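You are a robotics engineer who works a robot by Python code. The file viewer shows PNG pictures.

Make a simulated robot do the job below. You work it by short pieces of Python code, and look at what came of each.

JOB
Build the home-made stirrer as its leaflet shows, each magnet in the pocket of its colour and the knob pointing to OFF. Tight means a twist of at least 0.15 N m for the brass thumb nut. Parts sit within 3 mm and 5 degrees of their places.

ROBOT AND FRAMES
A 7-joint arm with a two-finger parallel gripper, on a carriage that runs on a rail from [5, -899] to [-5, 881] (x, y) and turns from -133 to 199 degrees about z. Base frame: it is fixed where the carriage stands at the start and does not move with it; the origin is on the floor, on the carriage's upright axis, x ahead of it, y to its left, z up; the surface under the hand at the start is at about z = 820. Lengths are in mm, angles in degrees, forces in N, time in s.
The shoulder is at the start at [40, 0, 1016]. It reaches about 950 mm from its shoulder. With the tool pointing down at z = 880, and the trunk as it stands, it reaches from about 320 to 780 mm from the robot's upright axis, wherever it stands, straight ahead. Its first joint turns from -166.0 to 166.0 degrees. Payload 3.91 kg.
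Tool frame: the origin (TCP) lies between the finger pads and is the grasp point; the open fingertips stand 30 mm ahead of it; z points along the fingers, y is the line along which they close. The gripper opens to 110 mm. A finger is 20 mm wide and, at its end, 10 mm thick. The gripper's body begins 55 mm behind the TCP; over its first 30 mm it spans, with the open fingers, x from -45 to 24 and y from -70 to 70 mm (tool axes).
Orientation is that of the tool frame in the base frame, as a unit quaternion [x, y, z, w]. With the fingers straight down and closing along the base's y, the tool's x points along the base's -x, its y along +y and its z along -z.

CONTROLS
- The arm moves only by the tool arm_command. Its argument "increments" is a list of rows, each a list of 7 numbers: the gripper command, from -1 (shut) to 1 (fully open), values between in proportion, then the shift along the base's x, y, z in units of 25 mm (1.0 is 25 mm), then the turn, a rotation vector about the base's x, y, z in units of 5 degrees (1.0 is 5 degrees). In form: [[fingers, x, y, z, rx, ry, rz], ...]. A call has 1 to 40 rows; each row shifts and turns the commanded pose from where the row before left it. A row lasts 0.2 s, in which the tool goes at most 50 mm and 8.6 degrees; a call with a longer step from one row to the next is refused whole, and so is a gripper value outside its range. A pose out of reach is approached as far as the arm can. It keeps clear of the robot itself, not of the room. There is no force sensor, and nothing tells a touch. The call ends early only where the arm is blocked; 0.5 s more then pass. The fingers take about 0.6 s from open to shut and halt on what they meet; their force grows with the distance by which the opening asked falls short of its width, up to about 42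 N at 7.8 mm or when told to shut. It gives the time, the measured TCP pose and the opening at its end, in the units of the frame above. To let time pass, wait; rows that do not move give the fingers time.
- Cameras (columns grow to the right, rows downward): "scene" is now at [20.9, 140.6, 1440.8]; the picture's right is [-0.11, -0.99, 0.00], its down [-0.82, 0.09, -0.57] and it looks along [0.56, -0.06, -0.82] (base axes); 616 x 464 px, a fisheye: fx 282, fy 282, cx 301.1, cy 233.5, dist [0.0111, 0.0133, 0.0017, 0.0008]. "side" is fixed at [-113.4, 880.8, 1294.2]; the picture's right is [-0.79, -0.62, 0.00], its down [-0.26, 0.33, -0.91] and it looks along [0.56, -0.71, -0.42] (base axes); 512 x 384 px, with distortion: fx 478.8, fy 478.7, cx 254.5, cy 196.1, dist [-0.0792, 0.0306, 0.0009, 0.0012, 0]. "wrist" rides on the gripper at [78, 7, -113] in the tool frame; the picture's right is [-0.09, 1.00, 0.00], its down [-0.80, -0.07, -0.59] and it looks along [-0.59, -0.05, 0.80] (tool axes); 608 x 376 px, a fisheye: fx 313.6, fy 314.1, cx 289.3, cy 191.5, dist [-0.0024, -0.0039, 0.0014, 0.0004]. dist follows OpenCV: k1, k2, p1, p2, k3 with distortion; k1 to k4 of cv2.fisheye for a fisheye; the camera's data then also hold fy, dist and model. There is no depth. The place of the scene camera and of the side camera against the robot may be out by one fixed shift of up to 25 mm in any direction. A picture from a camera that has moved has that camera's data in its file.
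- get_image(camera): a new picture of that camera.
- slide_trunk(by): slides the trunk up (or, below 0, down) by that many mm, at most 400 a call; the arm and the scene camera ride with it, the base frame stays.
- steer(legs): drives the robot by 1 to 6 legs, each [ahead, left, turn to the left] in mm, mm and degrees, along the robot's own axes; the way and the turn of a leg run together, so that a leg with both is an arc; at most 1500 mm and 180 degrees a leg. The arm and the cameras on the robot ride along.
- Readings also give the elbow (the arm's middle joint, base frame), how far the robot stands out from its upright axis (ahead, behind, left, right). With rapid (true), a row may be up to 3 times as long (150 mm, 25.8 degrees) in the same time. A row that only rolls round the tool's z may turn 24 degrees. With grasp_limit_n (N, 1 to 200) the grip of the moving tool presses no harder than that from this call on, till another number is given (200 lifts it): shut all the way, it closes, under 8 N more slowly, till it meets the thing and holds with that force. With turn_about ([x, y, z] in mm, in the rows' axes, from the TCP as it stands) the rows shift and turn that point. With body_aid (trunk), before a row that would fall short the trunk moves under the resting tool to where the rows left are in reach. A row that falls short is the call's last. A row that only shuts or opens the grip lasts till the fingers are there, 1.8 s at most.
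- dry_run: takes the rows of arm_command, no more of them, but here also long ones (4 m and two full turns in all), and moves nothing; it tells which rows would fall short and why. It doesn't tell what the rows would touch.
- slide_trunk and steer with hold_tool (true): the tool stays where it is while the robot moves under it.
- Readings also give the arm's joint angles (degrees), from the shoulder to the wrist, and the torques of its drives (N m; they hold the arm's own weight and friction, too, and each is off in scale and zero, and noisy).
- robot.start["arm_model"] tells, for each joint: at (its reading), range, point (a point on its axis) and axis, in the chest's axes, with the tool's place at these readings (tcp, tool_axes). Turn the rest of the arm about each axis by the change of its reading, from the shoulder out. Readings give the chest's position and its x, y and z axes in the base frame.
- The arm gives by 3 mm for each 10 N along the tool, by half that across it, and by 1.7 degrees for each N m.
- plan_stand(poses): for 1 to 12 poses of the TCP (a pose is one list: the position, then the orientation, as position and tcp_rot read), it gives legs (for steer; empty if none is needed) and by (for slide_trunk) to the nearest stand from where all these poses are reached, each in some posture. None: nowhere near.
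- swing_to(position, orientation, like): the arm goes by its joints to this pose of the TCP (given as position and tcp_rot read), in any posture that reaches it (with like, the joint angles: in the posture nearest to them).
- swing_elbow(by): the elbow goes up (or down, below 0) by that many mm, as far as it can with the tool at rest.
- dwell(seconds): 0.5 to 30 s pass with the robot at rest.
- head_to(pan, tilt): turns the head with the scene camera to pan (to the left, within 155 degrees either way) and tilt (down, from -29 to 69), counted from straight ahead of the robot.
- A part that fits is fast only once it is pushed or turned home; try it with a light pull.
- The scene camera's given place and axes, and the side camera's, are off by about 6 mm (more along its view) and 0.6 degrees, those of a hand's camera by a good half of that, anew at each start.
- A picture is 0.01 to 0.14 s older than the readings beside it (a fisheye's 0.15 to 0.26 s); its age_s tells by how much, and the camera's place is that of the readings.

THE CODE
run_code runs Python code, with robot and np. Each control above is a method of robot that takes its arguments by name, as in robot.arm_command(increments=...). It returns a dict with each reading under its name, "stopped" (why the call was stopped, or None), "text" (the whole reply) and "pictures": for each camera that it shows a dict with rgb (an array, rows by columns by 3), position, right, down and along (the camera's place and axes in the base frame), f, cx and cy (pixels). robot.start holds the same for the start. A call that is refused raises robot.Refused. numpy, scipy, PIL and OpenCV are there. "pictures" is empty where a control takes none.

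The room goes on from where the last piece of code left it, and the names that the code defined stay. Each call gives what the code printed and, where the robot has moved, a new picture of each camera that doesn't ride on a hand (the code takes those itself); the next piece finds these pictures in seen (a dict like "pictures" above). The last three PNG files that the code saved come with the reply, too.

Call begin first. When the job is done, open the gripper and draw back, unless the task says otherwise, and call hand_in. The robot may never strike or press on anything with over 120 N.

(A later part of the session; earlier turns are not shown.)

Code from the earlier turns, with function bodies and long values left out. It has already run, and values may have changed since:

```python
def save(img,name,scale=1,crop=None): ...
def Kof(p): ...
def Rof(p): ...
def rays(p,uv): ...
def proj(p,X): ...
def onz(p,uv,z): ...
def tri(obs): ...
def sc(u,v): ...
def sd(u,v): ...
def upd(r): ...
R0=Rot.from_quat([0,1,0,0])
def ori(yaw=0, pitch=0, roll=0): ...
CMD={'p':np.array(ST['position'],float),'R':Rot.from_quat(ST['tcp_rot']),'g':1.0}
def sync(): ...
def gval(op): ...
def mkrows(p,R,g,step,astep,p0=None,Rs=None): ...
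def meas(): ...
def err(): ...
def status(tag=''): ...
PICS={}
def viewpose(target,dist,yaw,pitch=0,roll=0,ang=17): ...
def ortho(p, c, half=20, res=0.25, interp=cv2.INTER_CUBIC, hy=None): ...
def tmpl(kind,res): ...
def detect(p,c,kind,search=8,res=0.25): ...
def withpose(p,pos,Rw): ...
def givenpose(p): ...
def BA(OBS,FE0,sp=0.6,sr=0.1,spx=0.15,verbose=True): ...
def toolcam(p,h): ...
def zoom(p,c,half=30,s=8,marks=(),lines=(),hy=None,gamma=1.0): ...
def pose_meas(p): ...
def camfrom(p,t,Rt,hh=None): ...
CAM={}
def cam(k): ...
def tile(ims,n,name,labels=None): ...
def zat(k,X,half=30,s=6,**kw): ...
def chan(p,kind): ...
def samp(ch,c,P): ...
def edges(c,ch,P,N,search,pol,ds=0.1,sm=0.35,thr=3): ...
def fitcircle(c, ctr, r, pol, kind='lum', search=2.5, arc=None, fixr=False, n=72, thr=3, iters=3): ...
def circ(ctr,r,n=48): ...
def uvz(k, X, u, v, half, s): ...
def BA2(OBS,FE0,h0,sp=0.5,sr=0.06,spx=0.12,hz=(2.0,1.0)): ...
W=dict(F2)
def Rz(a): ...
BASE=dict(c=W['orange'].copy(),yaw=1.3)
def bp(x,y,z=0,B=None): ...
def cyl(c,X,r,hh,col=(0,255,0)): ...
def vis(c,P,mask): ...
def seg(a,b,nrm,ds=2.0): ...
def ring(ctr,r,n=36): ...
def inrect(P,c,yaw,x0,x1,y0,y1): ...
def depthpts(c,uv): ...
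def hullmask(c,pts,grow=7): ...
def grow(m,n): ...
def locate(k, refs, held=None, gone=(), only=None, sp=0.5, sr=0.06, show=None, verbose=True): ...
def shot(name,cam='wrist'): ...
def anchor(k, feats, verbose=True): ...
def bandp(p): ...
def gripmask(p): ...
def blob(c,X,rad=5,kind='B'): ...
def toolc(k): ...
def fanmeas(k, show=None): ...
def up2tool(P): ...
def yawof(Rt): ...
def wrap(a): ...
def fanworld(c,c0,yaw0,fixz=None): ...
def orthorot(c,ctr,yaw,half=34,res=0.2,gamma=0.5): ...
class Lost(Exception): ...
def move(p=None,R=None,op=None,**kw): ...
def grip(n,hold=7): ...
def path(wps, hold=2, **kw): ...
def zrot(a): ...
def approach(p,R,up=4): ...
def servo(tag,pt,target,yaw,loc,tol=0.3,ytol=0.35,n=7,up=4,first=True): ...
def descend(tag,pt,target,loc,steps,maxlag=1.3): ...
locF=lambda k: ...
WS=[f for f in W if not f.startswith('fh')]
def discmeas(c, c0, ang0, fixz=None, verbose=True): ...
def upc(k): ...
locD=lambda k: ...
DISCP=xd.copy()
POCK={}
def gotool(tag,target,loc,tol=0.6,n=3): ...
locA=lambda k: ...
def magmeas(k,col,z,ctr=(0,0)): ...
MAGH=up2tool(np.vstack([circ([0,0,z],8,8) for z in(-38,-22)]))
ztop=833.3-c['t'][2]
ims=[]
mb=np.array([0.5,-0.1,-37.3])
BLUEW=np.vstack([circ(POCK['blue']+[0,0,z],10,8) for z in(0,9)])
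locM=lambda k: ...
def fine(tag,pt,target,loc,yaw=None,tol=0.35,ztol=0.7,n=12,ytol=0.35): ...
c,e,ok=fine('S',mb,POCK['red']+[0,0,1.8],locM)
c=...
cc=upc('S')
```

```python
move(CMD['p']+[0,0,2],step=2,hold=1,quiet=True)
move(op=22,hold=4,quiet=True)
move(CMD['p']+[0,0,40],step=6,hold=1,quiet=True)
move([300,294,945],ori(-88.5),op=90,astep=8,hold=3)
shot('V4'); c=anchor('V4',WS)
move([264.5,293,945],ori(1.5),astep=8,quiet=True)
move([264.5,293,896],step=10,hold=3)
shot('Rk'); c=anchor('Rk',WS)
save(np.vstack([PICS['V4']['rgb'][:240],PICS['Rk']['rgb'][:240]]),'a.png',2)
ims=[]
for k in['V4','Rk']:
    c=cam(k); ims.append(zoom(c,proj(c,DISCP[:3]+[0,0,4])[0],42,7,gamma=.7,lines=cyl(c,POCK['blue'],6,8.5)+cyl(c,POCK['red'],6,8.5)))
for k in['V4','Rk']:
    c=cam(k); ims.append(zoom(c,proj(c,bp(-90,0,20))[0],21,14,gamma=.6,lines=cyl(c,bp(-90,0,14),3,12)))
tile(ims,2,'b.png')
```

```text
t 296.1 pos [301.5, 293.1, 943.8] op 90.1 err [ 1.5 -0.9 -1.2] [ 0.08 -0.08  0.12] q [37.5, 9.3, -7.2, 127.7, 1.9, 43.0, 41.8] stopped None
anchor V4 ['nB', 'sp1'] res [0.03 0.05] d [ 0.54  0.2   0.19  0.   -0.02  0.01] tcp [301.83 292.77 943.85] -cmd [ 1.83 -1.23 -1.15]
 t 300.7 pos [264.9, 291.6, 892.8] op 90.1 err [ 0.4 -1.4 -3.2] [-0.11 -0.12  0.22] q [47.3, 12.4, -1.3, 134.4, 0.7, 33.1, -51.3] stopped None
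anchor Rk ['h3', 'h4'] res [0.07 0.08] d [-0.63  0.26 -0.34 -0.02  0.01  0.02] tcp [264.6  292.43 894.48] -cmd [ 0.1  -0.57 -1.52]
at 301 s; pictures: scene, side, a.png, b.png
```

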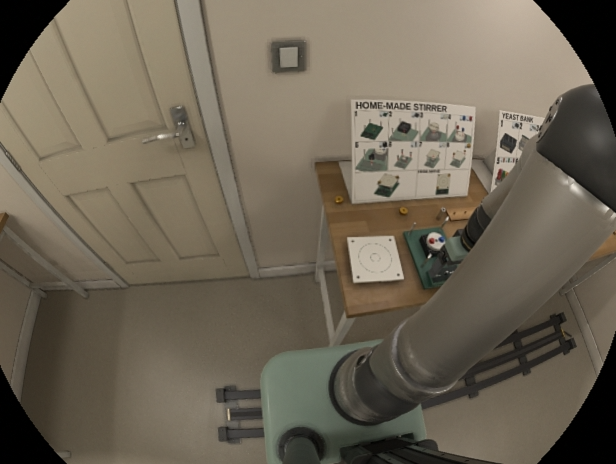

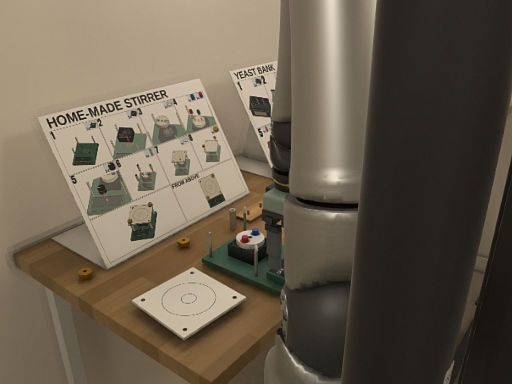

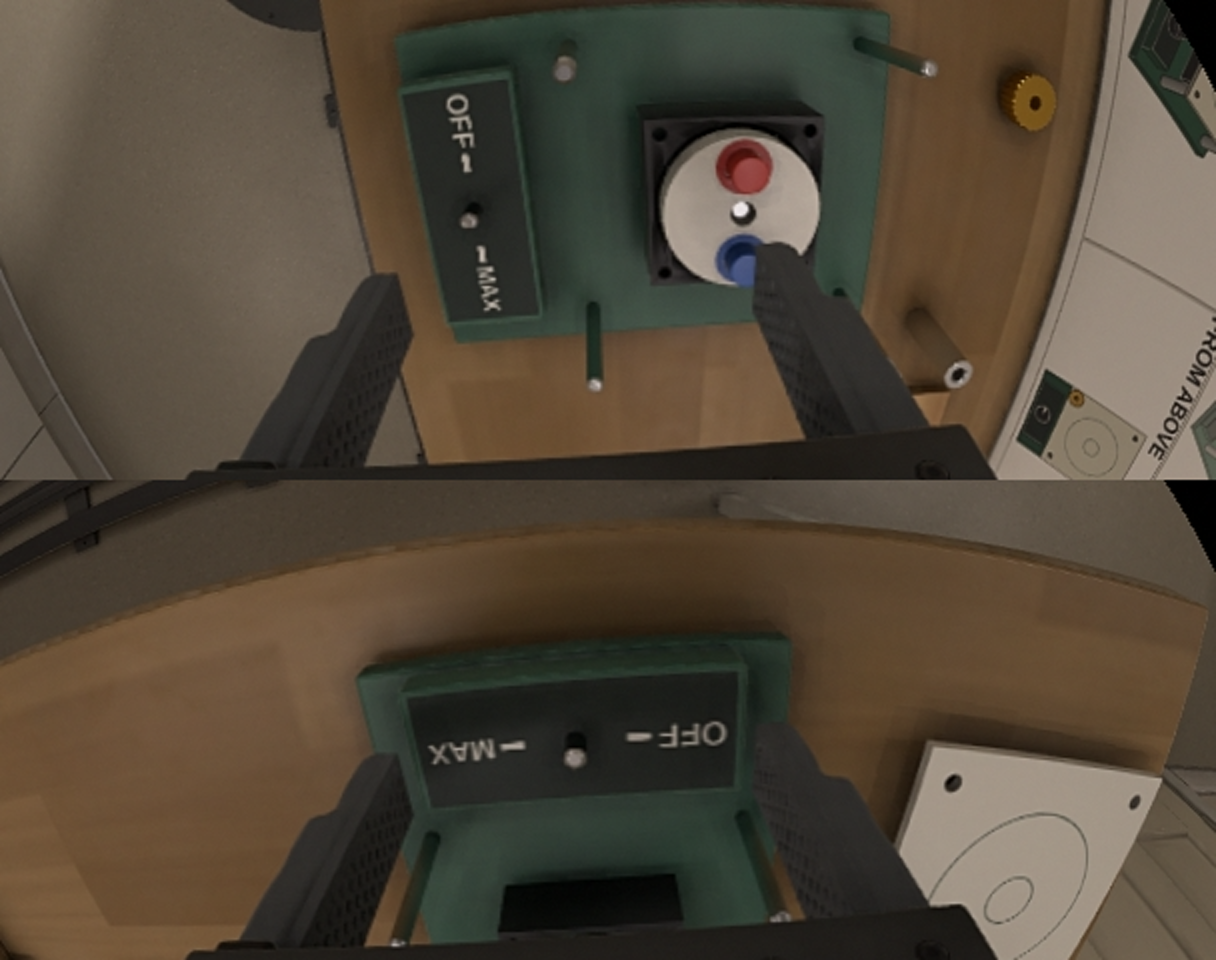

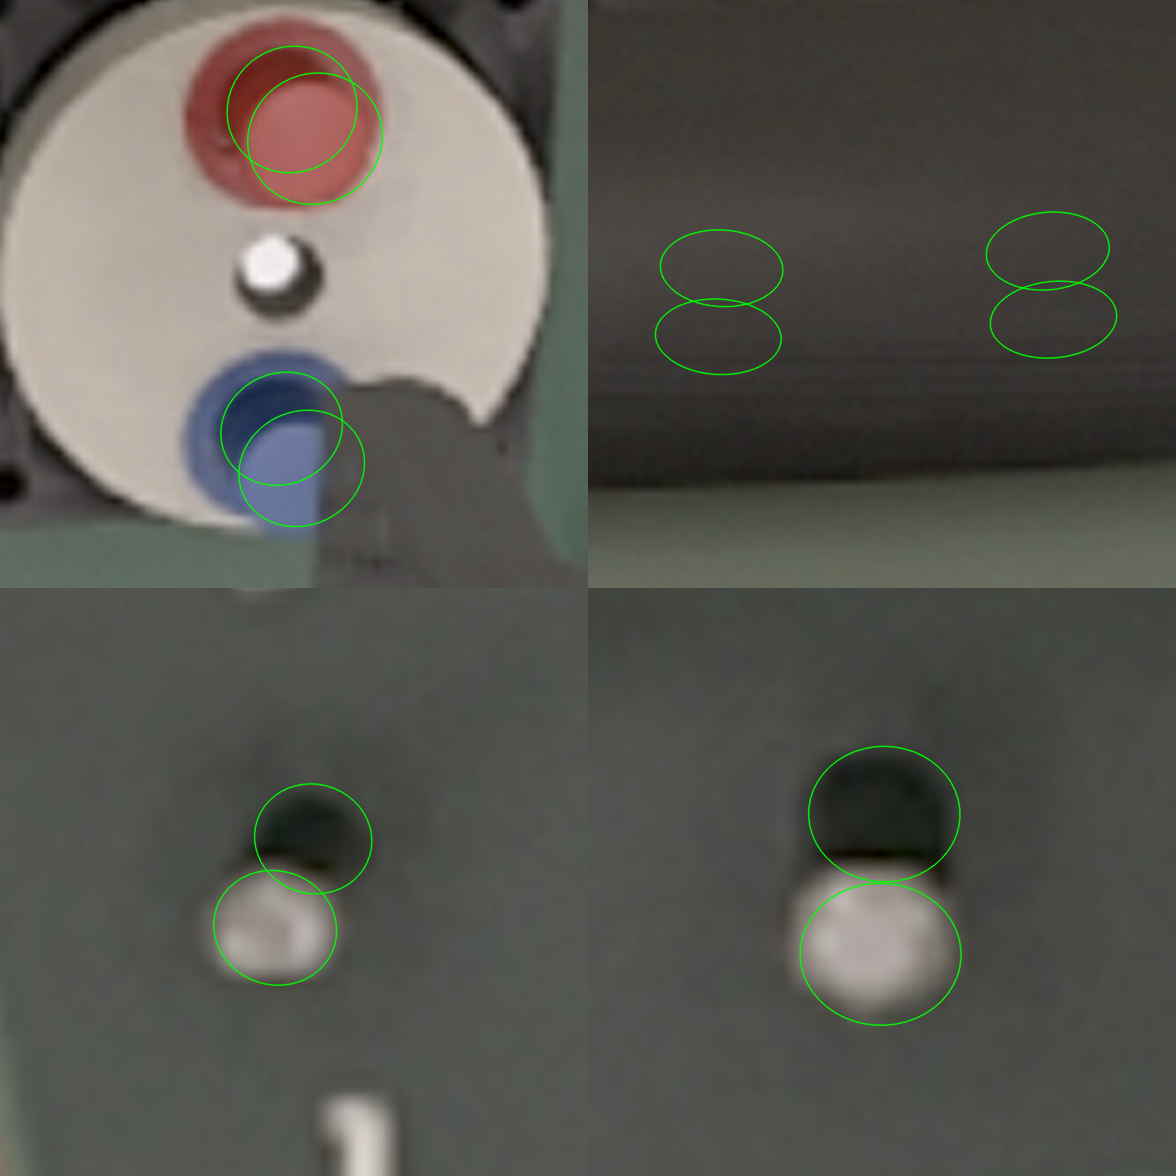

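```python
def centroid_plane(c,X,hx,hy,yaw,kind='lum',pol=1,frac=0.4):
    gx=np.arange(-hx,hx+.01,0.1); gy=np.arange(-hy,hy+.01,0.1); A,B=np.meshgrid(gx,gy,indexing='ij')
    P=np.array(X)+np.c_[A.ravel(),B.ravel(),0*A.ravel()]@Rz(yaw).T
    v,ok=samp(chan(c,kind),c,P[:,None,:]); v=v[:,0]*pol; lo=np.percentile(v,20); hi=np.percentile(v,99)
    w=np.clip((v-lo)/(hi-lo)-frac+0.15,0,0.3); Q=(P*w[:,None]).sum(0)/w.sum()
    D=(P-Q)[:,:2]; Cv=(D*w[:,None]).T@D/w.sum(); ev,evec=np.linalg.eigh(Cv)
    return Q,np.degrees(np.arctan2(evec[1,1],evec[0,1])),np.sqrt(12*ev)
TK={}
for s_ in(1,-1):
    o=[]
    for k in['Rk','V4','R1','R2','D1','C8','C3']:
        c=cam(k); Q,a,sz=centroid_plane(c,bp(-90,17.5*s_,14),3.5,5,1.5); o.append((c,proj(c,Q)[0])); print(s_,k,(Q-BASE['c'])@Rz(1.53),sz)
    X,e=tri(o); TK[s_]=X; print((X-BASE['c'])@Rz(1.53),np.abs(e).max())
c=cam('Rk'); d=fitcircle(c,bp(-90,0,24.5),3,-1,'lum',search=1); print(d['c'],d['r'],d['q'],bp(-90,0,24.5))
move([264.5,293,945],op=44,quiet=True)
move([250,100,945],ori(-90),astep=8,quiet=True)
move([249,-67.5,945],ori(-176),astep=8,quiet=True)
move([249,-67.5,885],step=12,hold=3)
shot('G24'); save(PICS['G24']['rgb'][:240],'a.png',2)
```

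```text
1 Rk [-89.93  17.12  14.  ] [2.44 6.41]
1 V4 [-90.26  17.16  14.  ] [2.52 6.56]
1 R1 [-90.34  17.47  14.  ] [2.51 6.42]
1 R2 [-90.39  17.37  14.  ] [2.45 6.63]
1 D1 [-89.9   17.64  14.  ] [2.43 6.37]
1 C8 [-89.86  17.78  14.  ] [2.39 6.61]
1 C3 [-90.12  17.59  14.  ] [2.7  6.56]
[-90.08  17.43  14.15] 0.6
-1 Rk [-89.93 -17.89  14.  ] [2.21 6.72]
-1 V4 [-90.24 -18.    14.  ] [2.5  6.51]
-1 R1 [-90.33 -17.82  14.  ] [2.45 6.53]
-1 R2 [-90.34 -17.87  14.  ] [2.44 6.49]
-1 D1 [-90.05 -17.47  14.  ] [2.65 6.29]
-1 C8 [-89.89 -17.47  14.  ] [2.42 6.58]
-1 C3 [-90.13 -17.54  14.  ] [2.76 6.85]
[-90.12 -17.72  14.08] 0.4
[264.86 291.63 858.38] 2.596588077032972 0.9305555555555556 [265.02 292.03 858.38]
 t 308.8 pos [250.6, -69.2, 883.0] op 44.1 err [ 1.6 -1.7 -2. ] [-0.11 -0.    0.13] q [53.8, 55.7, -32.5, 66.2, 29.1, 65.7, 89.0] stopped None
at 309 s; pictures: scene, side, a.png
```

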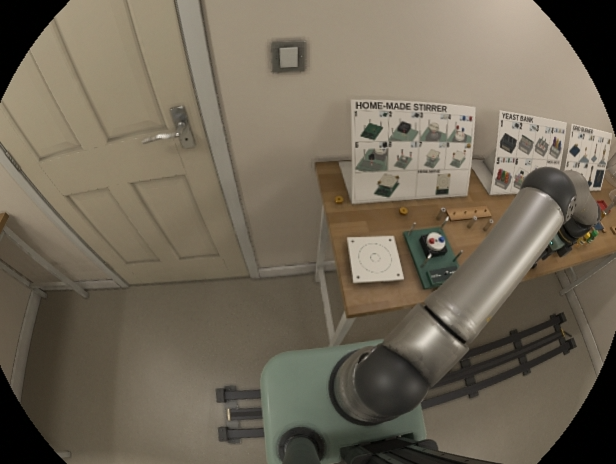

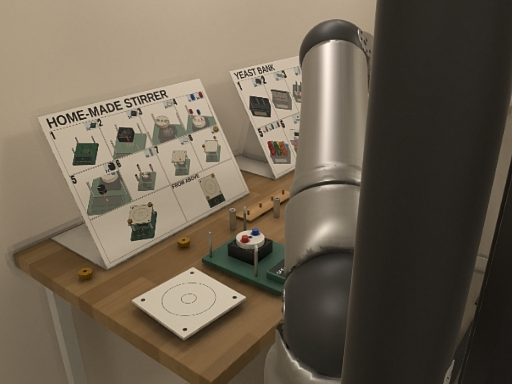

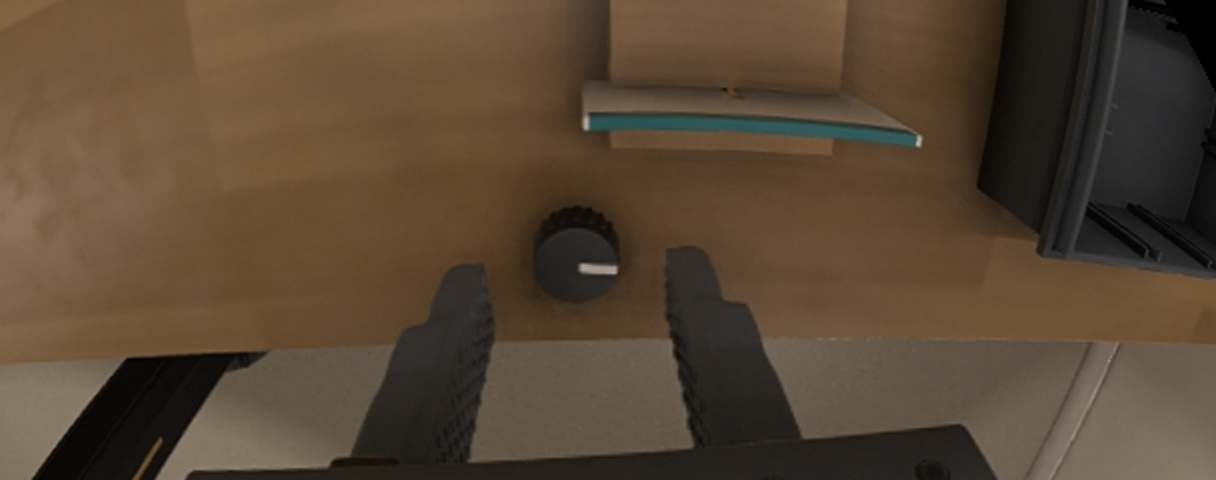

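```python
SHAFT=bp(-89.98,-0.385,14.1)
o=[];o2=[]
for k in['G24','D4','D5','D6','D7','V1','G20']:
    c=cam(k)
    Q,a,sz=centroid_plane(c,[250.0,-74.5,838],5,9,0,'B'); o.append((c,proj(c,Q)[0]))
    print(k,Q,a,sz)
X,e=tri(o); print(X,e)
ims=[]
for k in['G24','D5','D6','D7']:
    c=cam(k); 
    d=fitcircle(c,[249.2,-68,X[2]-0.3],11.5,-1,'B-R',search=2.2,thr=1.5); print(k,d['c'],d['r'],d['q'])
    ims.append(zoom(c,proj(c,d['c'])[0],30,8,gamma=.5,lines=cyl(c,d['c'],d['r'],820-d['c'][2])))
tile(ims,2,'a.png')
```

```text
G24 [248.94 -73.84 838.  ] 85.37447313225051 [ 2.99 10.4 ]
D4 [248.44 -72.41 838.  ] 85.25834901918896 [ 2.88 10.77]
D5 [248.27 -73.32 838.  ] 85.61919503237152 [ 2.81 10.63]
D6 [249.05 -72.71 838.  ] 84.89232235665109 [ 3.29 10.67]
D7 [248.71 -72.63 838.  ] 84.04649621303979 [ 3.02 10.75]
V1 [248.73 -71.99 838.  ] 85.30752437173601 [ 2.88 10.88]
G20 [247.92 -72.6  838.  ] 86.47220294922896 [ 2.9  10.92]
[248.42 -73.76 836.61] [array([-0.2, -0.3]), array([-0.2,  0. ]), array([0.1, 0. ]), array([-0.1,  0.1]), array([-0.1,  0.1]), array([-0.2,  0.1]), array([ 0.4, -0.2])]
G24 [249.15 -67.78 836.31] 11.989364215771921 0.6666666666666666
D5 [248.74 -67.18 836.31] 12.095922469085872 0.6666666666666666
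D6 [249.16 -67.47 836.31] 11.673809260876407 0.5138888888888888
D7 [249.18 -66.85 836.31] 12.041963464216366 0.5972222222222222
at 309 s; pictures: a.png
```

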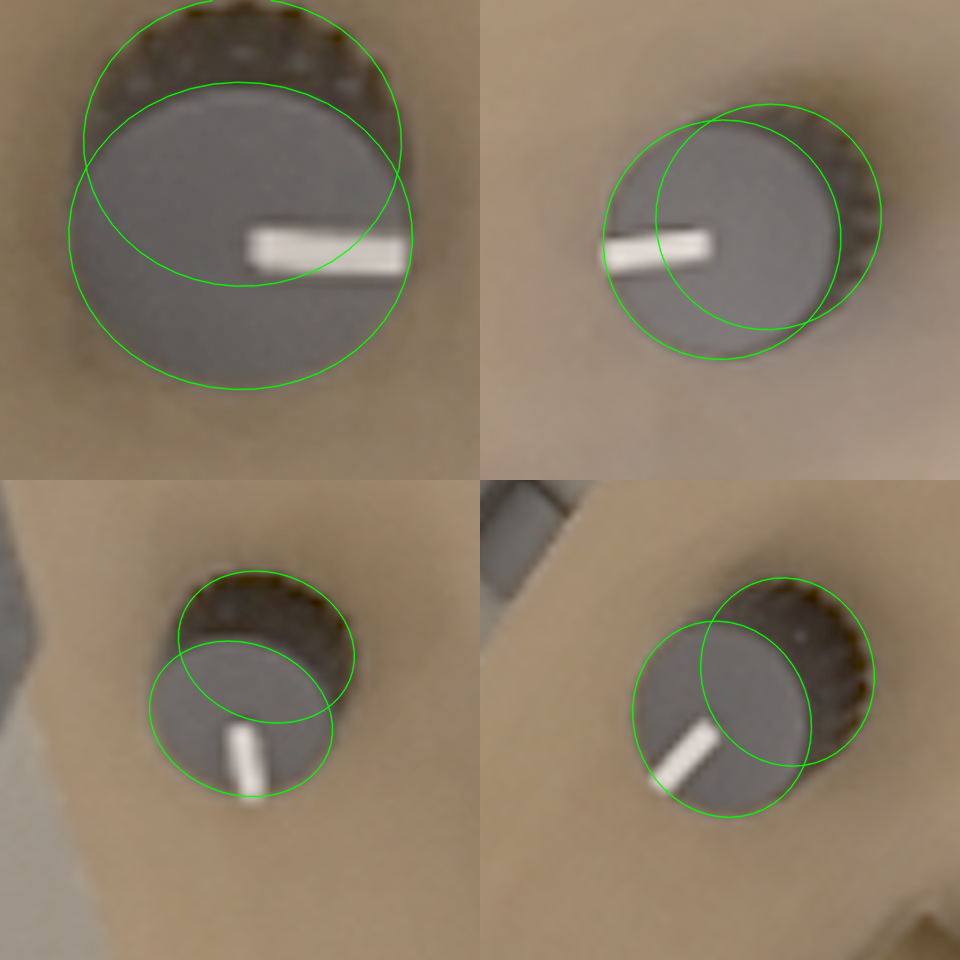

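```python
def locK(k):
    # tool pose from the readings, shifted so that the pointer is seen at its known place
    p=PICS[k]; t,Rt=pose_meas(p); c=camfrom(p,t,Rt)
    Q,a,sz=centroid_plane(c,[248.45,-73.75,836.6],5,8.5,-4.7,'B'); c=camfrom(p,t+(np.array([248.45,-73.75,836.6])-Q),Rt); CAM[k]=c; return c
move(CMD['p']+[-1,1,-22],ori(-184.7),op=40,step=8,hold=2,quiet=True)
c=gotool('G25',[248.96,-67.6,853.5],locK)
grip(35)
shot('G26'); c=locate('G26','G25',held=up2tool(np.vstack([circ([0,0,z],15,8) for z in(-35,-15)])))
ztop=836.0-c['t'][2]; print(ztop)
WS=[f for f in WS if f not in('disc','dhole','orange')]
move(CMD['p']+[0,0,15],step=5,hold=2); shot('G27')
def knobmeas(k):
    cc=upc(k); Q,a,sz=centroid_plane(cc,[0,6.2,ztop+0.6],4,6.5,0,'B',frac=0.45)
    d=fitcircle(cc,[0,0,ztop],12,1,'lum',search=1.5,arc=[(-50,50)],fixr=True,thr=1)
    print(k,'pointer',Q,a,sz,'far edge',d and d['c']); return cc,Q,a
ims=[]
for k in['G26','G27']:
    cc,Q,a=knobmeas(k); ims.append(zoom(cc,proj(cc,[0,0,ztop-5])[0],40,8,lines=cyl(cc,[0,0,ztop-16],12,16),gamma=.5))
tile(ims,2,'a.png')
```

```text
at [249.55 -67.75 861.18] err [-0.59  0.15 -7.68]
  at [249.65 -67.3  855.42] err [-0.69 -0.3  -1.92]
  at [248.12 -68.81 853.08] err [0.84 1.21 0.42]
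 t 314.0 pos [247.0, -69.4, 852.5] op 23.8 err [ 0.16 -2.77 -1.86] [-0.11  0.   -0.  ] q [53.5, 58.1, -33.4, 67.2, 31.6, 63.1, 96.2] stopped None
locate G26 n 11264 corr 0.991 d [ 0.11  0.96  0.15  0.01 -0.    0.02] tcp [248.39 -68.65 853.2 ] -cmd [ 1.55 -2.02 -1.16]
-17.196771428169995
 t 315.1 pos [247.9, -67.0, 868.5] op 23.8 err [ 1.06 -0.37 -0.86] [-0.23  0.01 -0.  ] q [53.2, 56.8, -33.9, 67.2, 31.1, 64.3, 96.4] stopped None
G26 pointer [ -0.36   5.21 -16.6 ] 91.05866343409107 [2.7  9.33] far edge [ -0.74  -0.16 -17.2 ]
G27 pointer [ -0.37   5.28 -16.6 ] 91.14403199494605 [2.7  9.46] far edge [ -0.68  -0.1  -17.2 ]
at 315 s; pictures: scene, side, a.png
```

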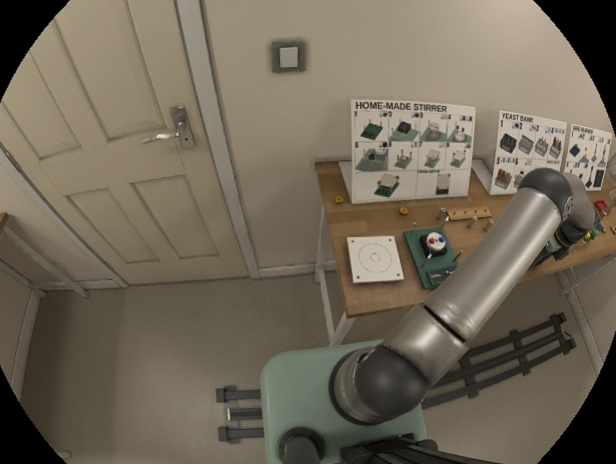

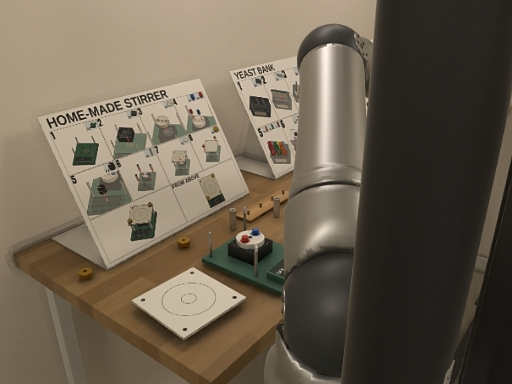

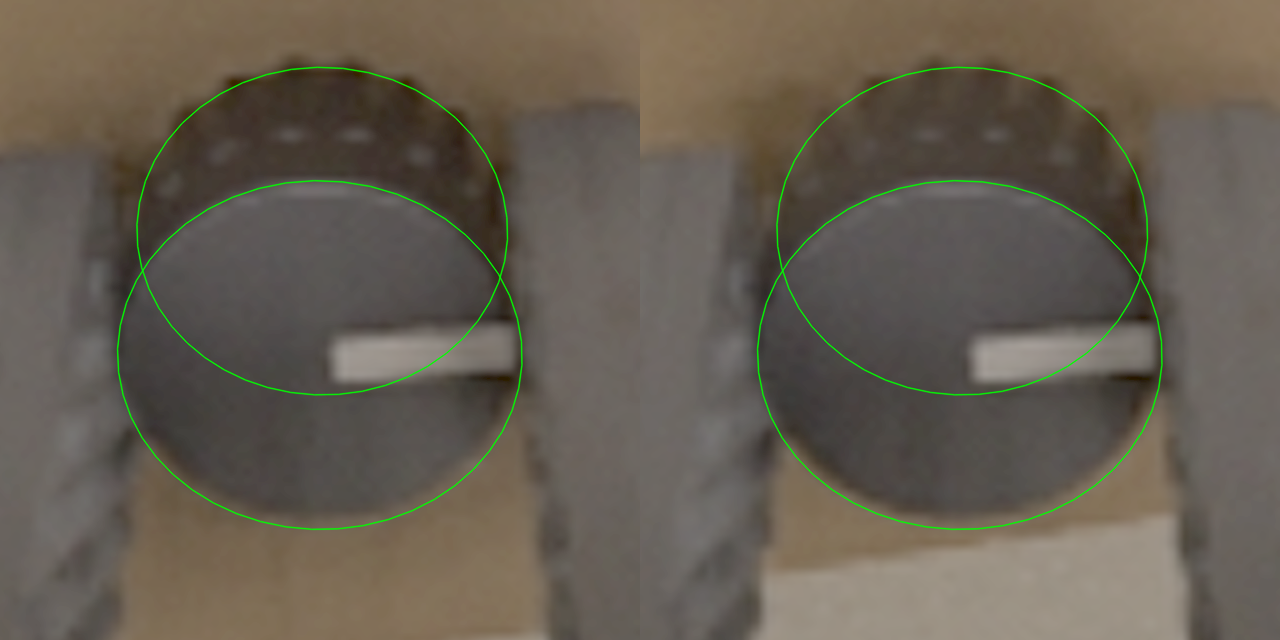

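```python
kb=np.array([-0.35,-0.1,ztop-16])
KNH=up2tool(np.vstack([circ([0,0,z],14,10) for z in(-34,-16)]))
move([247,-66,900],step=10,quiet=True)
move([260,80,900],step=14,quiet=True)
move([260,80,900],ori(-90),astep=7,quiet=True)
move([260,80,900],ori(0.4),astep=7,quiet=True)
move([264.3,292.5,902],step=14,hold=1)
shot('G28'); knobmeas('G28')
move([264.3,292.5,897.5],step=3,hold=2,quiet=True)
locS=lambda k:locate(k,['Rk'],held=KNH,verbose=False,show='a.png')
c,e,ok=fine('S',kb,SHAFT+[0,0,14],locS,yaw=0.45,ytol=0.6); print(ok)
save(c['rgb'][:240],'b.png',2)
```

```text
t 328.8 pos [265.6, 291.5, 900.9] op 23.8 err [ 1.3 -1.  -1.1] [-0.11  0.11 -0.17] q [57.0, 11.5, 9.4, 133.9, -3.6, 34.7, -45.5] stopped None
G28 pointer [ -0.14   6.37 -16.6 ] 84.02919888915808 [ 4.   11.47] far edge [ -0.64  -0.04 -17.2 ]
  fine 0 [-0.13  0.03 -2.53] 0.23
  fine 1 [-0.04 -0.04 -1.08] 0.21
  fine 2 [-0.03 -0.06  0.41] 0.19
True
at 331 s; pictures: scene, side, a.png, b.png
```

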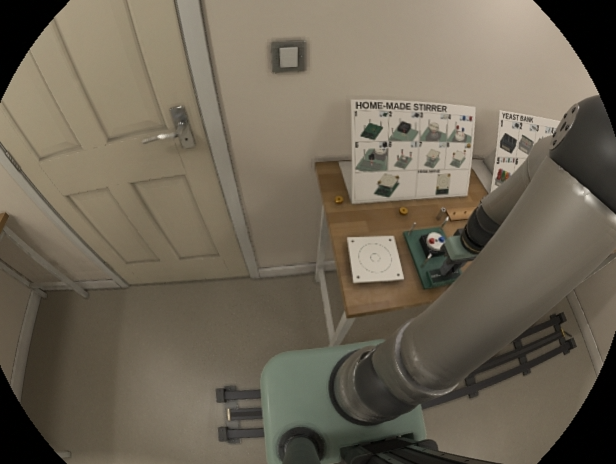

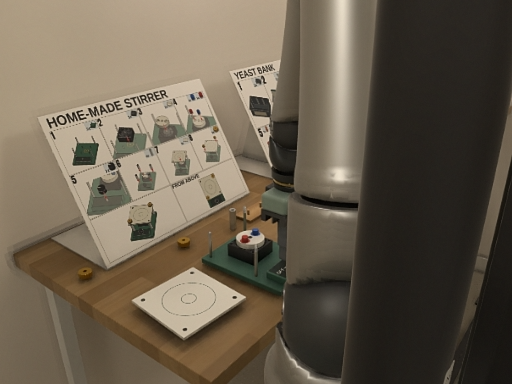

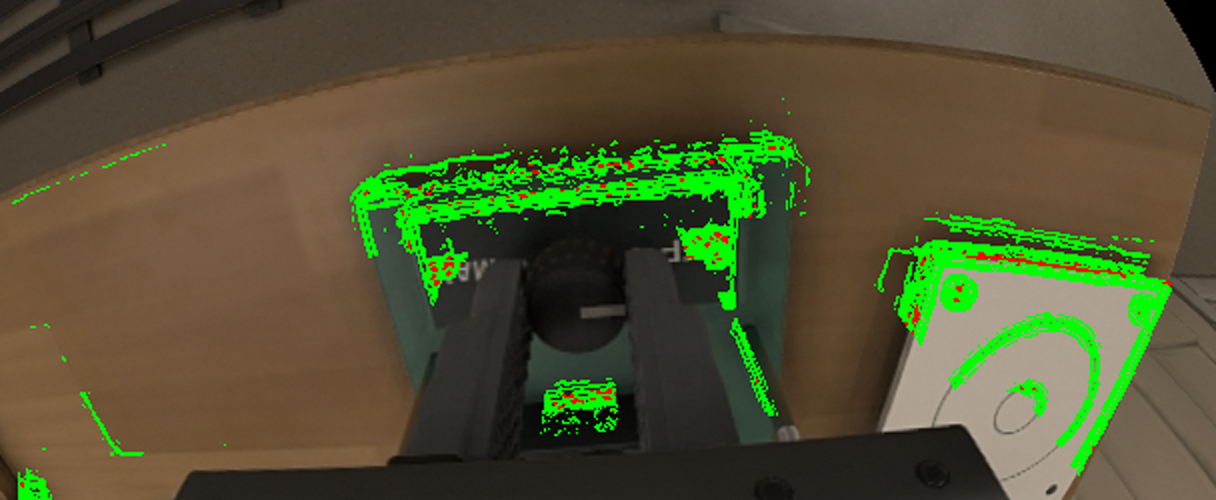

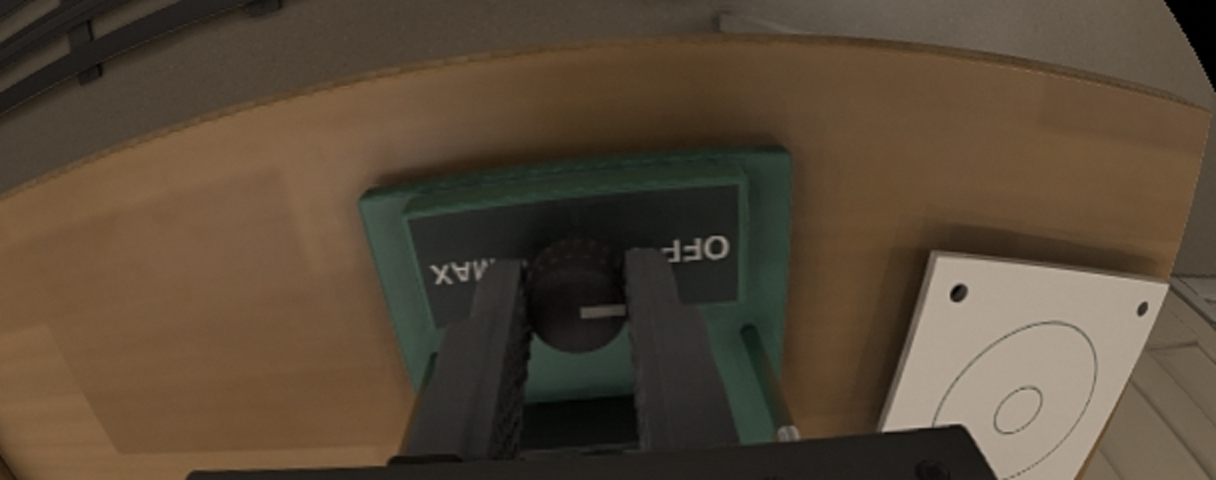

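```python
locS=lambda k:locate(k,['Rk'],held=KNH,verbose=False)
c=descend('S',kb,SHAFT,locS,[1.5,1.5,2,2,2,2,1.5,1.5,1.5],maxlag=2.2)
cc=upc('S'); save(zoom(cc,proj(cc,[0,0,ztop-5])[0],50,7,lines=cyl(cc,[0,0,ztop-16],12,16),gamma=.45),'a.png')
```

```text
down: part - seat [ 0.05  1.1  11.59] lag -0.50 yaw 0.25 tq [-11.86, -5.77]
  down: part - seat [-0.04  0.64 11.01] lag 0.42 yaw 0.26 tq [-11.75, -4.94]
  down: part - seat [-0.27  0.24  8.74] lag 0.14 yaw 0.25 tq [-11.52, -5.31]
  down: part - seat [-0.24  0.19  6.45] lag -0.15 yaw 0.24 tq [-11.8, -5.19]
  down: part - seat [-0.13  0.12  4.31] lag -0.28 yaw 0.22 tq [-12.08, -6.04]
  down: part - seat [-0.21  0.06  2.72] lag 0.13 yaw 0.26 tq [-12.18, -5.18]
  down: part - seat [-0.13  0.01  1.36] lag 0.27 yaw 0.26 tq [-11.78, -5.45]
  down: part - seat [-0.22 -0.01  1.18] lag 1.59 yaw 0.26 tq [-10.5, -5.19]
  down: part - seat [-0.23 -0.01  1.18] lag 3.08 yaw 0.26 tq [-9.52, -4.84]
  blocked
at 338 s; pictures: scene, side, a.png
```

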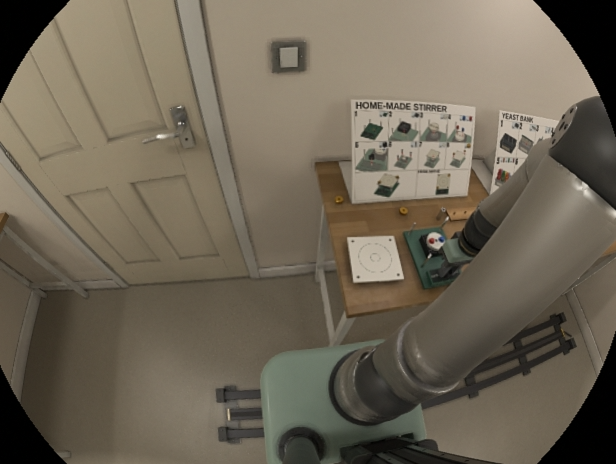

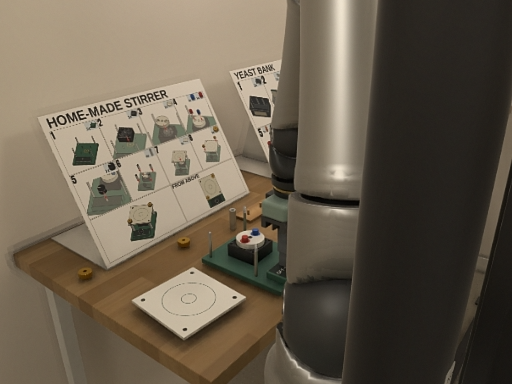

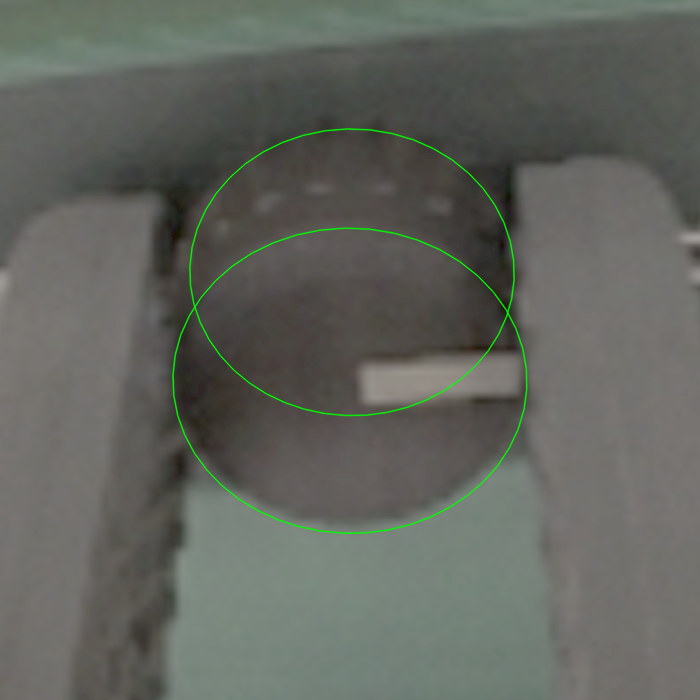

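```python
c=descend('S',kb,SHAFT,locS,[1.5,1.5,1.5],maxlag=6)
cc=upc('S'); a=zoom(cc,proj(cc,[0,0,ztop-5])[0],40,7,lines=cyl(cc,[0,0,ztop-16],12,16),gamma=.45)
c=descend('S',kb,SHAFT,locS,[-4,-3,-1.5,-1],maxlag=6)
cc=upc('S'); b=zoom(cc,proj(cc,[0,0,ztop-5])[0],40,7,lines=cyl(cc,[0,0,ztop-16],12,16),gamma=.45)
tile([a,b],2,'a.png')
```

```text
down: part - seat [-0.22 -0.02  1.17] lag 1.49 yaw 0.25 tq [-7.86, -3.76]
  down: part - seat [-0.21 -0.05  1.22] lag 3.04 yaw 0.24 tq [-6.67, -3.24]
  down: part - seat [-0.19 -0.05  1.2 ] lag 4.52 yaw 0.22 tq [-5.93, -3.18]
  down: part - seat [-0.19 -0.04  1.18] lag -4.02 yaw 0.23 tq [-7.29, -2.86]
  down: part - seat [-0.45 -0.02  1.35] lag -6.85 yaw 0.22 tq [-10.55, -4.94]
  down: part - seat [-0.48 -0.    1.35] lag -8.34 yaw 0.19 tq [-11.92, -5.69]
  down: part - seat [-0.48 -0.01  1.37] lag -9.33 yaw 0.20 tq [-12.91, -6.92]
at 344 s; pictures: scene, side, a.png
```

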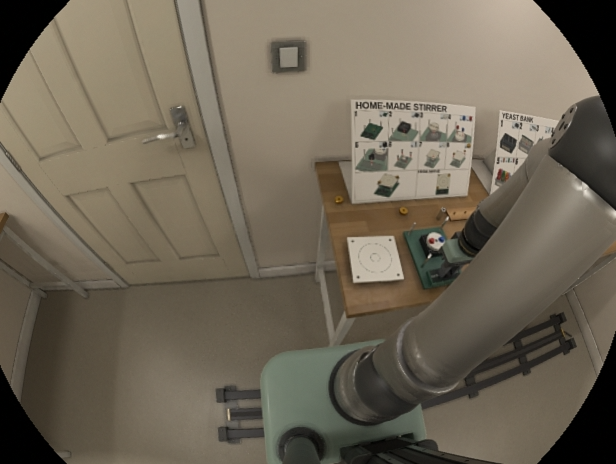

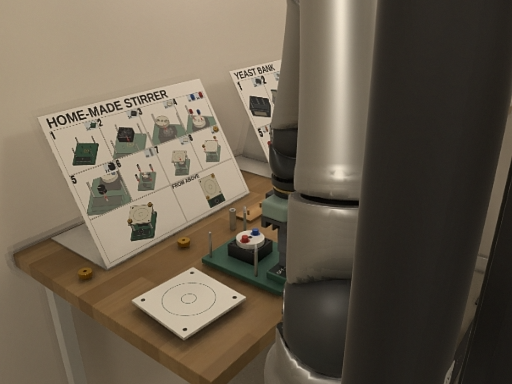

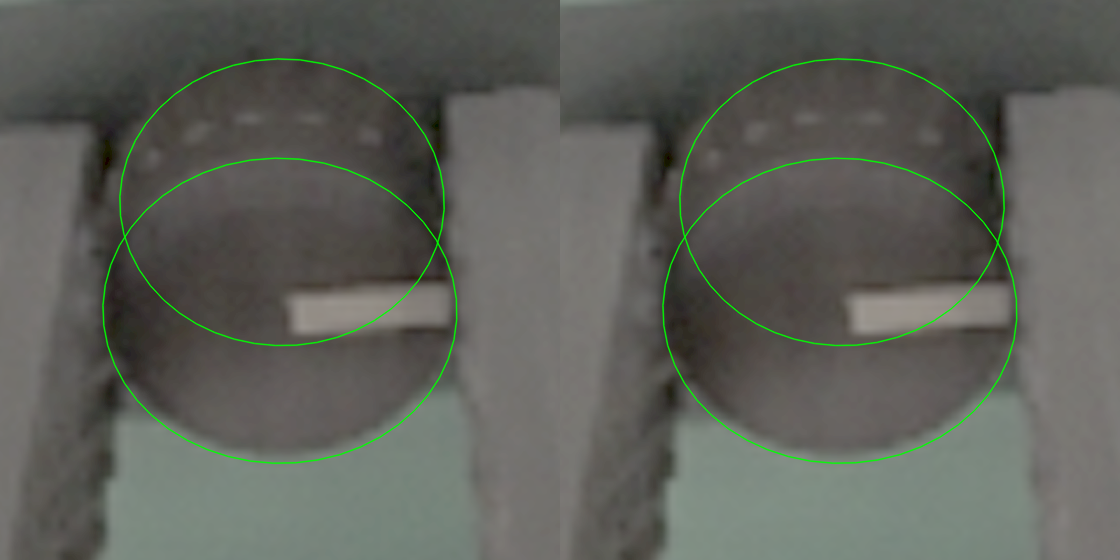

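```python
move(CMD['p']+[0,0,-1.6],step=2,hold=1,quiet=True)
move(op=44,hold=4,quiet=True)
move(CMD['p']+[0,0,25],step=6,hold=2,quiet=True)
move(op=80,hold=2,quiet=True)
shot('V5'); c=locate('V5','Rk',held=KNH+np.array([0,0,25]))
Q,a,sz=centroid_plane(c,SHAFT+Rz(1.5)@[0,6.2,17.7],4,7.5,1.5,'B'); print('pointer',Q-SHAFT,a,sz)
save(c['rgb'][:240],'a.png',2)
move([264,292,960],quiet=True)
STUD={'FR':(-52,-52,53),'FL':(-52,52,64),'RL':(52,52,53),'RR':(52,-52,64)}
ims=[]
for nm,(x,y,hh) in STUD.items():
    P=bp(x,y,hh)
    move([P[0]-1.2,P[1]+0.7,960],ori(1.5),quiet=True)
    move([P[0]-1.2,P[1]+0.7,P[2]+61],hold=3,quiet=True)
    shot('R'+nm); c=anchor('R'+nm,WS)
    ims.append(zoom(c,proj(c,bp(x,y,30))[0],25,10,hy=35,gamma=.6,lines=cyl(c,bp(x,y,0),2.6,50)+(cyl(c,bp(x,y,50),3,13,(255,255,0)) if hh>60 else cyl(c,bp(x,y,53),1.5,0,(255,255,0)))))
tile(ims,2,'b.png',list(STUD))
```

```text
locate V5 n 13343 corr 0.960 d [-0.55 -0.03  0.93 -0.13 -0.06  0.01] tcp [265.77 292.52 906.25] -cmd [ 1.55  0.03 -1.77]
pointer [-0.35  6.2  17.7 ] 91.33455134597426 [ 3.08 10.85]
anchor RFR ['h1', 'h2', 'h3', 'h4', 'pc'] res [0.07 0.03 0.01 0.09 0.04] d [ 0.39  0.22  0.11 -0.    0.   -0.02] tcp [305.12 242.11 945.92] -cmd [ 1.92  0.35 -1.96]
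anchor RFL ['h1', 'h3', 'h4'] res [0.05 0.05 0.14] d [ 0.55  0.13  0.01 -0.   -0.01 -0.  ] tcp [301.64 345.45 957.53] -cmd [ 1.22 -0.27 -1.35]
anchor RRL ['h1', 'h2', 'nB', 'sp1', 'sp2'] res [0.13 0.06 0.06 0.17 0.19] d [ 0.87  0.56 -0.11 -0.02 -0.01 -0.03] tcp [405.15 348.23 946.24] -cmd [ 0.77 -0.27 -1.64]
anchor RRR ['h1', 'h2', 'nA', 'pc', 'sp1', 'sp2', 'sp3'] res [0.05 0.03 0.09 0.04 0.08 0.04 0.08] d [ 0.11  0.52 -0.16  0.    0.   -0.02] tcp [408.91 243.96 957.91] -cmd [ 1.75 -0.58 -0.96]
at 358 s; pictures: scene, side, a.png, b.png
```

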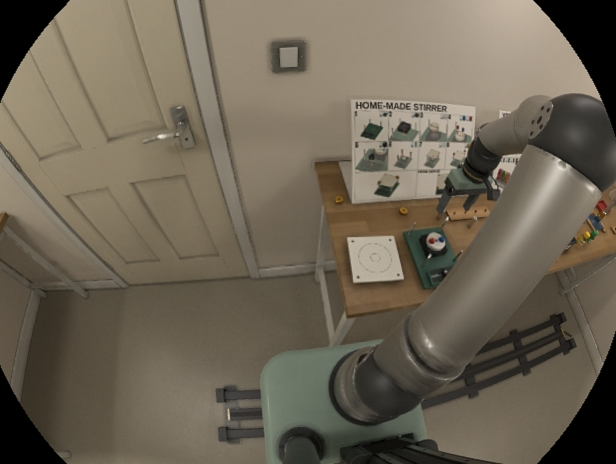

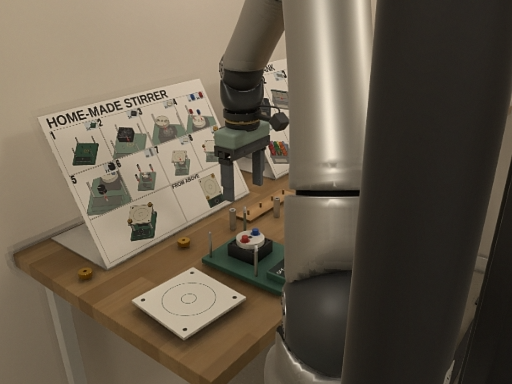

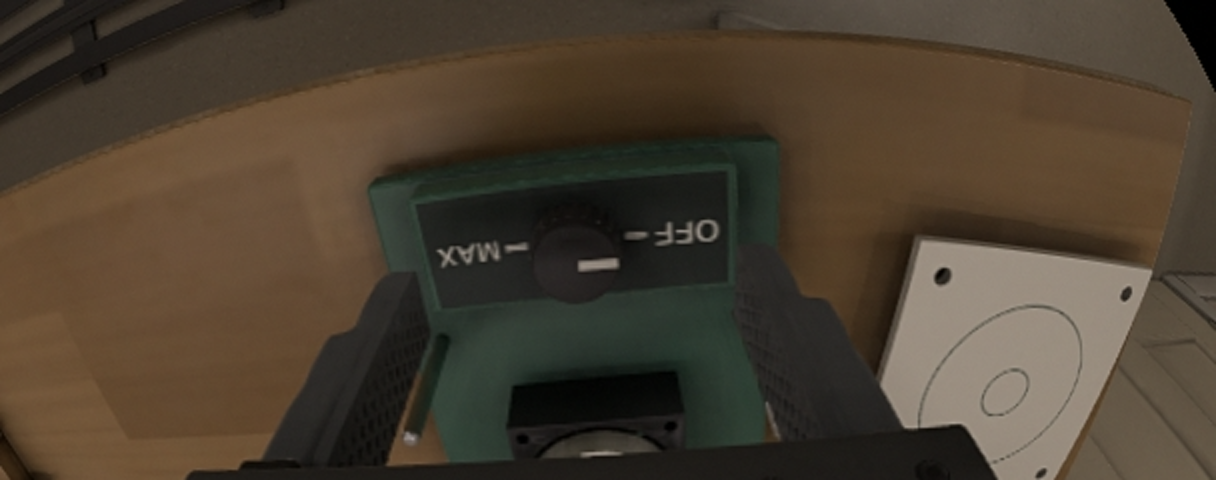

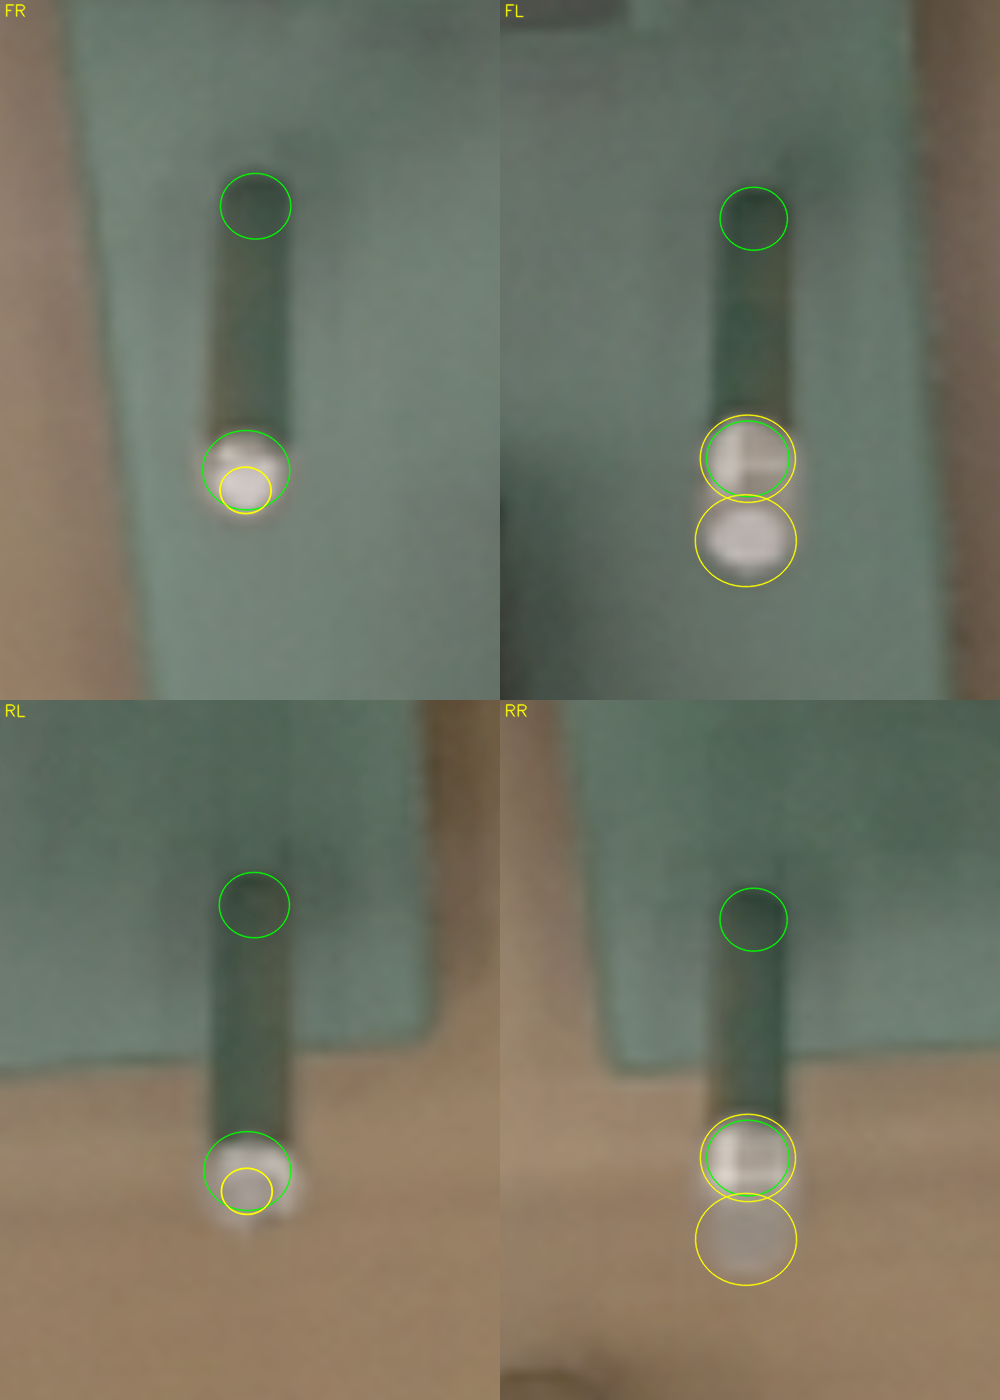

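```python
SOFF={'FR':(0,0),'FL':(0,0.15),'RL':(0.15,0.2),'RR':(0,0)}
def studtop(nm):
    x,y,hh=STUD[nm]; return bp(x,y,hh)+np.r_[SOFF[nm],0]
SPH=up2tool(np.vstack([circ([0,0,z],9,10) for z in(-58,-8)]))
def spw(f): return np.vstack([circ([W[f][0],W[f][1],z],10,8) for z in(820,867)])
GONE=[]
def spmeas(k,z):
    cc=upc(k); d=fitcircle(cc,[0,0,z],6.9,-1,'B',search=1.6,thr=2); d2=fitcircle(cc,d['c'],3.3,1,'lum',search=1.0,thr=1.5)
    print(k,'outer',d['c'],'%.2f %.2f'%(d['r'],d['q']),'hole',d2 and (d2['c'],round(d2['r'],2),round(d2['q'],2))); return d
def pick_spacer(f):
    X=W[f]
    move([CMD['p'][0],CMD['p'][1],max(CMD['p'][2],950)],quiet=True)
    move([X[0]-1,X[1]+0.5,950],ori(0),op=32,quiet=True)
    move([X[0]-1,X[1]+0.5,905],step=14,hold=3,quiet=True)
    shot('P0'); c=anchor('P0',WS); e=np.array([X[0],X[1],905])-c['t']
    assert np.abs(e).max()<4
    move(CMD['p']+e+[0,0,-29],step=8,hold=2,quiet=True)
    c=gotool('P1',[X[0],X[1],876],locA,tol=0.9)
    grip(20)
    shot('P2'); c=locate('P2','P1',held=SPH)
    z=865.65-c['t'][2]; tilt=c['Rt'].inv().apply([0,0,-1.]); ax=R0.apply(tilt)   # spacer's downward axis in the z-up tool frame
    print('top z',z,'axis',ax*45.7,'x from world',(R0*c['Rt'].inv()).apply(X-c['t']))
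    WS.remove(f); GONE.append(spw(f))
    d0=spmeas('P2',z)
    move(CMD['p']+[0,0,12],step=5,hold=2,quiet=True); shot('P3'); d=spmeas('P3',z)
    top=d['c']; bot=top+np.array([ax[0]*45.7,0,-45.7])
    cc=upc('P3'); save(zoom(cc,proj(cc,[0,0,-28])[0],50,7,hy=55,lines=[proj(cc,circ(top,7)),proj(cc,circ(bot,7))],gamma=.6),'a.png')
    return top,bot
top,bot=pick_spacer('sp1'); print(top,bot)
```

```text
anchor P0 ['h2', 'nA', 'nB', 'sp1', 'sp2', 'sp3'] res [0.13 0.11 0.02 0.31 0.12 0.07] d [ 0.46  0.74 -0.08 -0.09 -0.01  0.  ] tcp [460.38 222.22 903.26] -cmd [ 2.02  0.04 -1.74]
  at [458.5  220.67 876.4 ] err [ 0.86  1.01 -0.4 ]
  at [459.63 220.65 876.2 ] err [-0.27  1.03 -0.2 ]
  at [458.65 221.98 876.1 ] err [ 0.71 -0.3  -0.1 ]
 t 366.4 pos [458.2, 222.5, 875.0] op 12.7 err [ 0.5  -0.35 -2.38] [0.34 0.11 0.  ] q [47.7, 36.3, 13.5, 98.2, -10.8, 46.9, -29.8] stopped None
locate P2 n 14005 corr 0.992 d [-0.28 -0.38 -0.35 -0.08  0.03 -0.03] tcp [458.64 221.73 876.12] -cmd [ 0.94 -1.13 -1.26]
top z -10.466229198438782 axis [  0.1   -0.13 -45.7 ] x from world [  0.75  -0.08 -10.71]
P2 outer [ -0.06  -0.18 -10.47] 6.52 0.51 hole (array([  0.22,   0.19, -10.47]), np.float64(3.15), np.float64(0.58))
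P3 outer [ -0.03  -0.05 -10.47] 6.49 0.54 hole (array([  0.34,  -0.14, -10.47]), np.float64(3.26), np.float64(0.58))
[ -0.03  -0.05 -10.47] [  0.07  -0.05 -56.17]
at 368 s; pictures: scene, side, a.png
```

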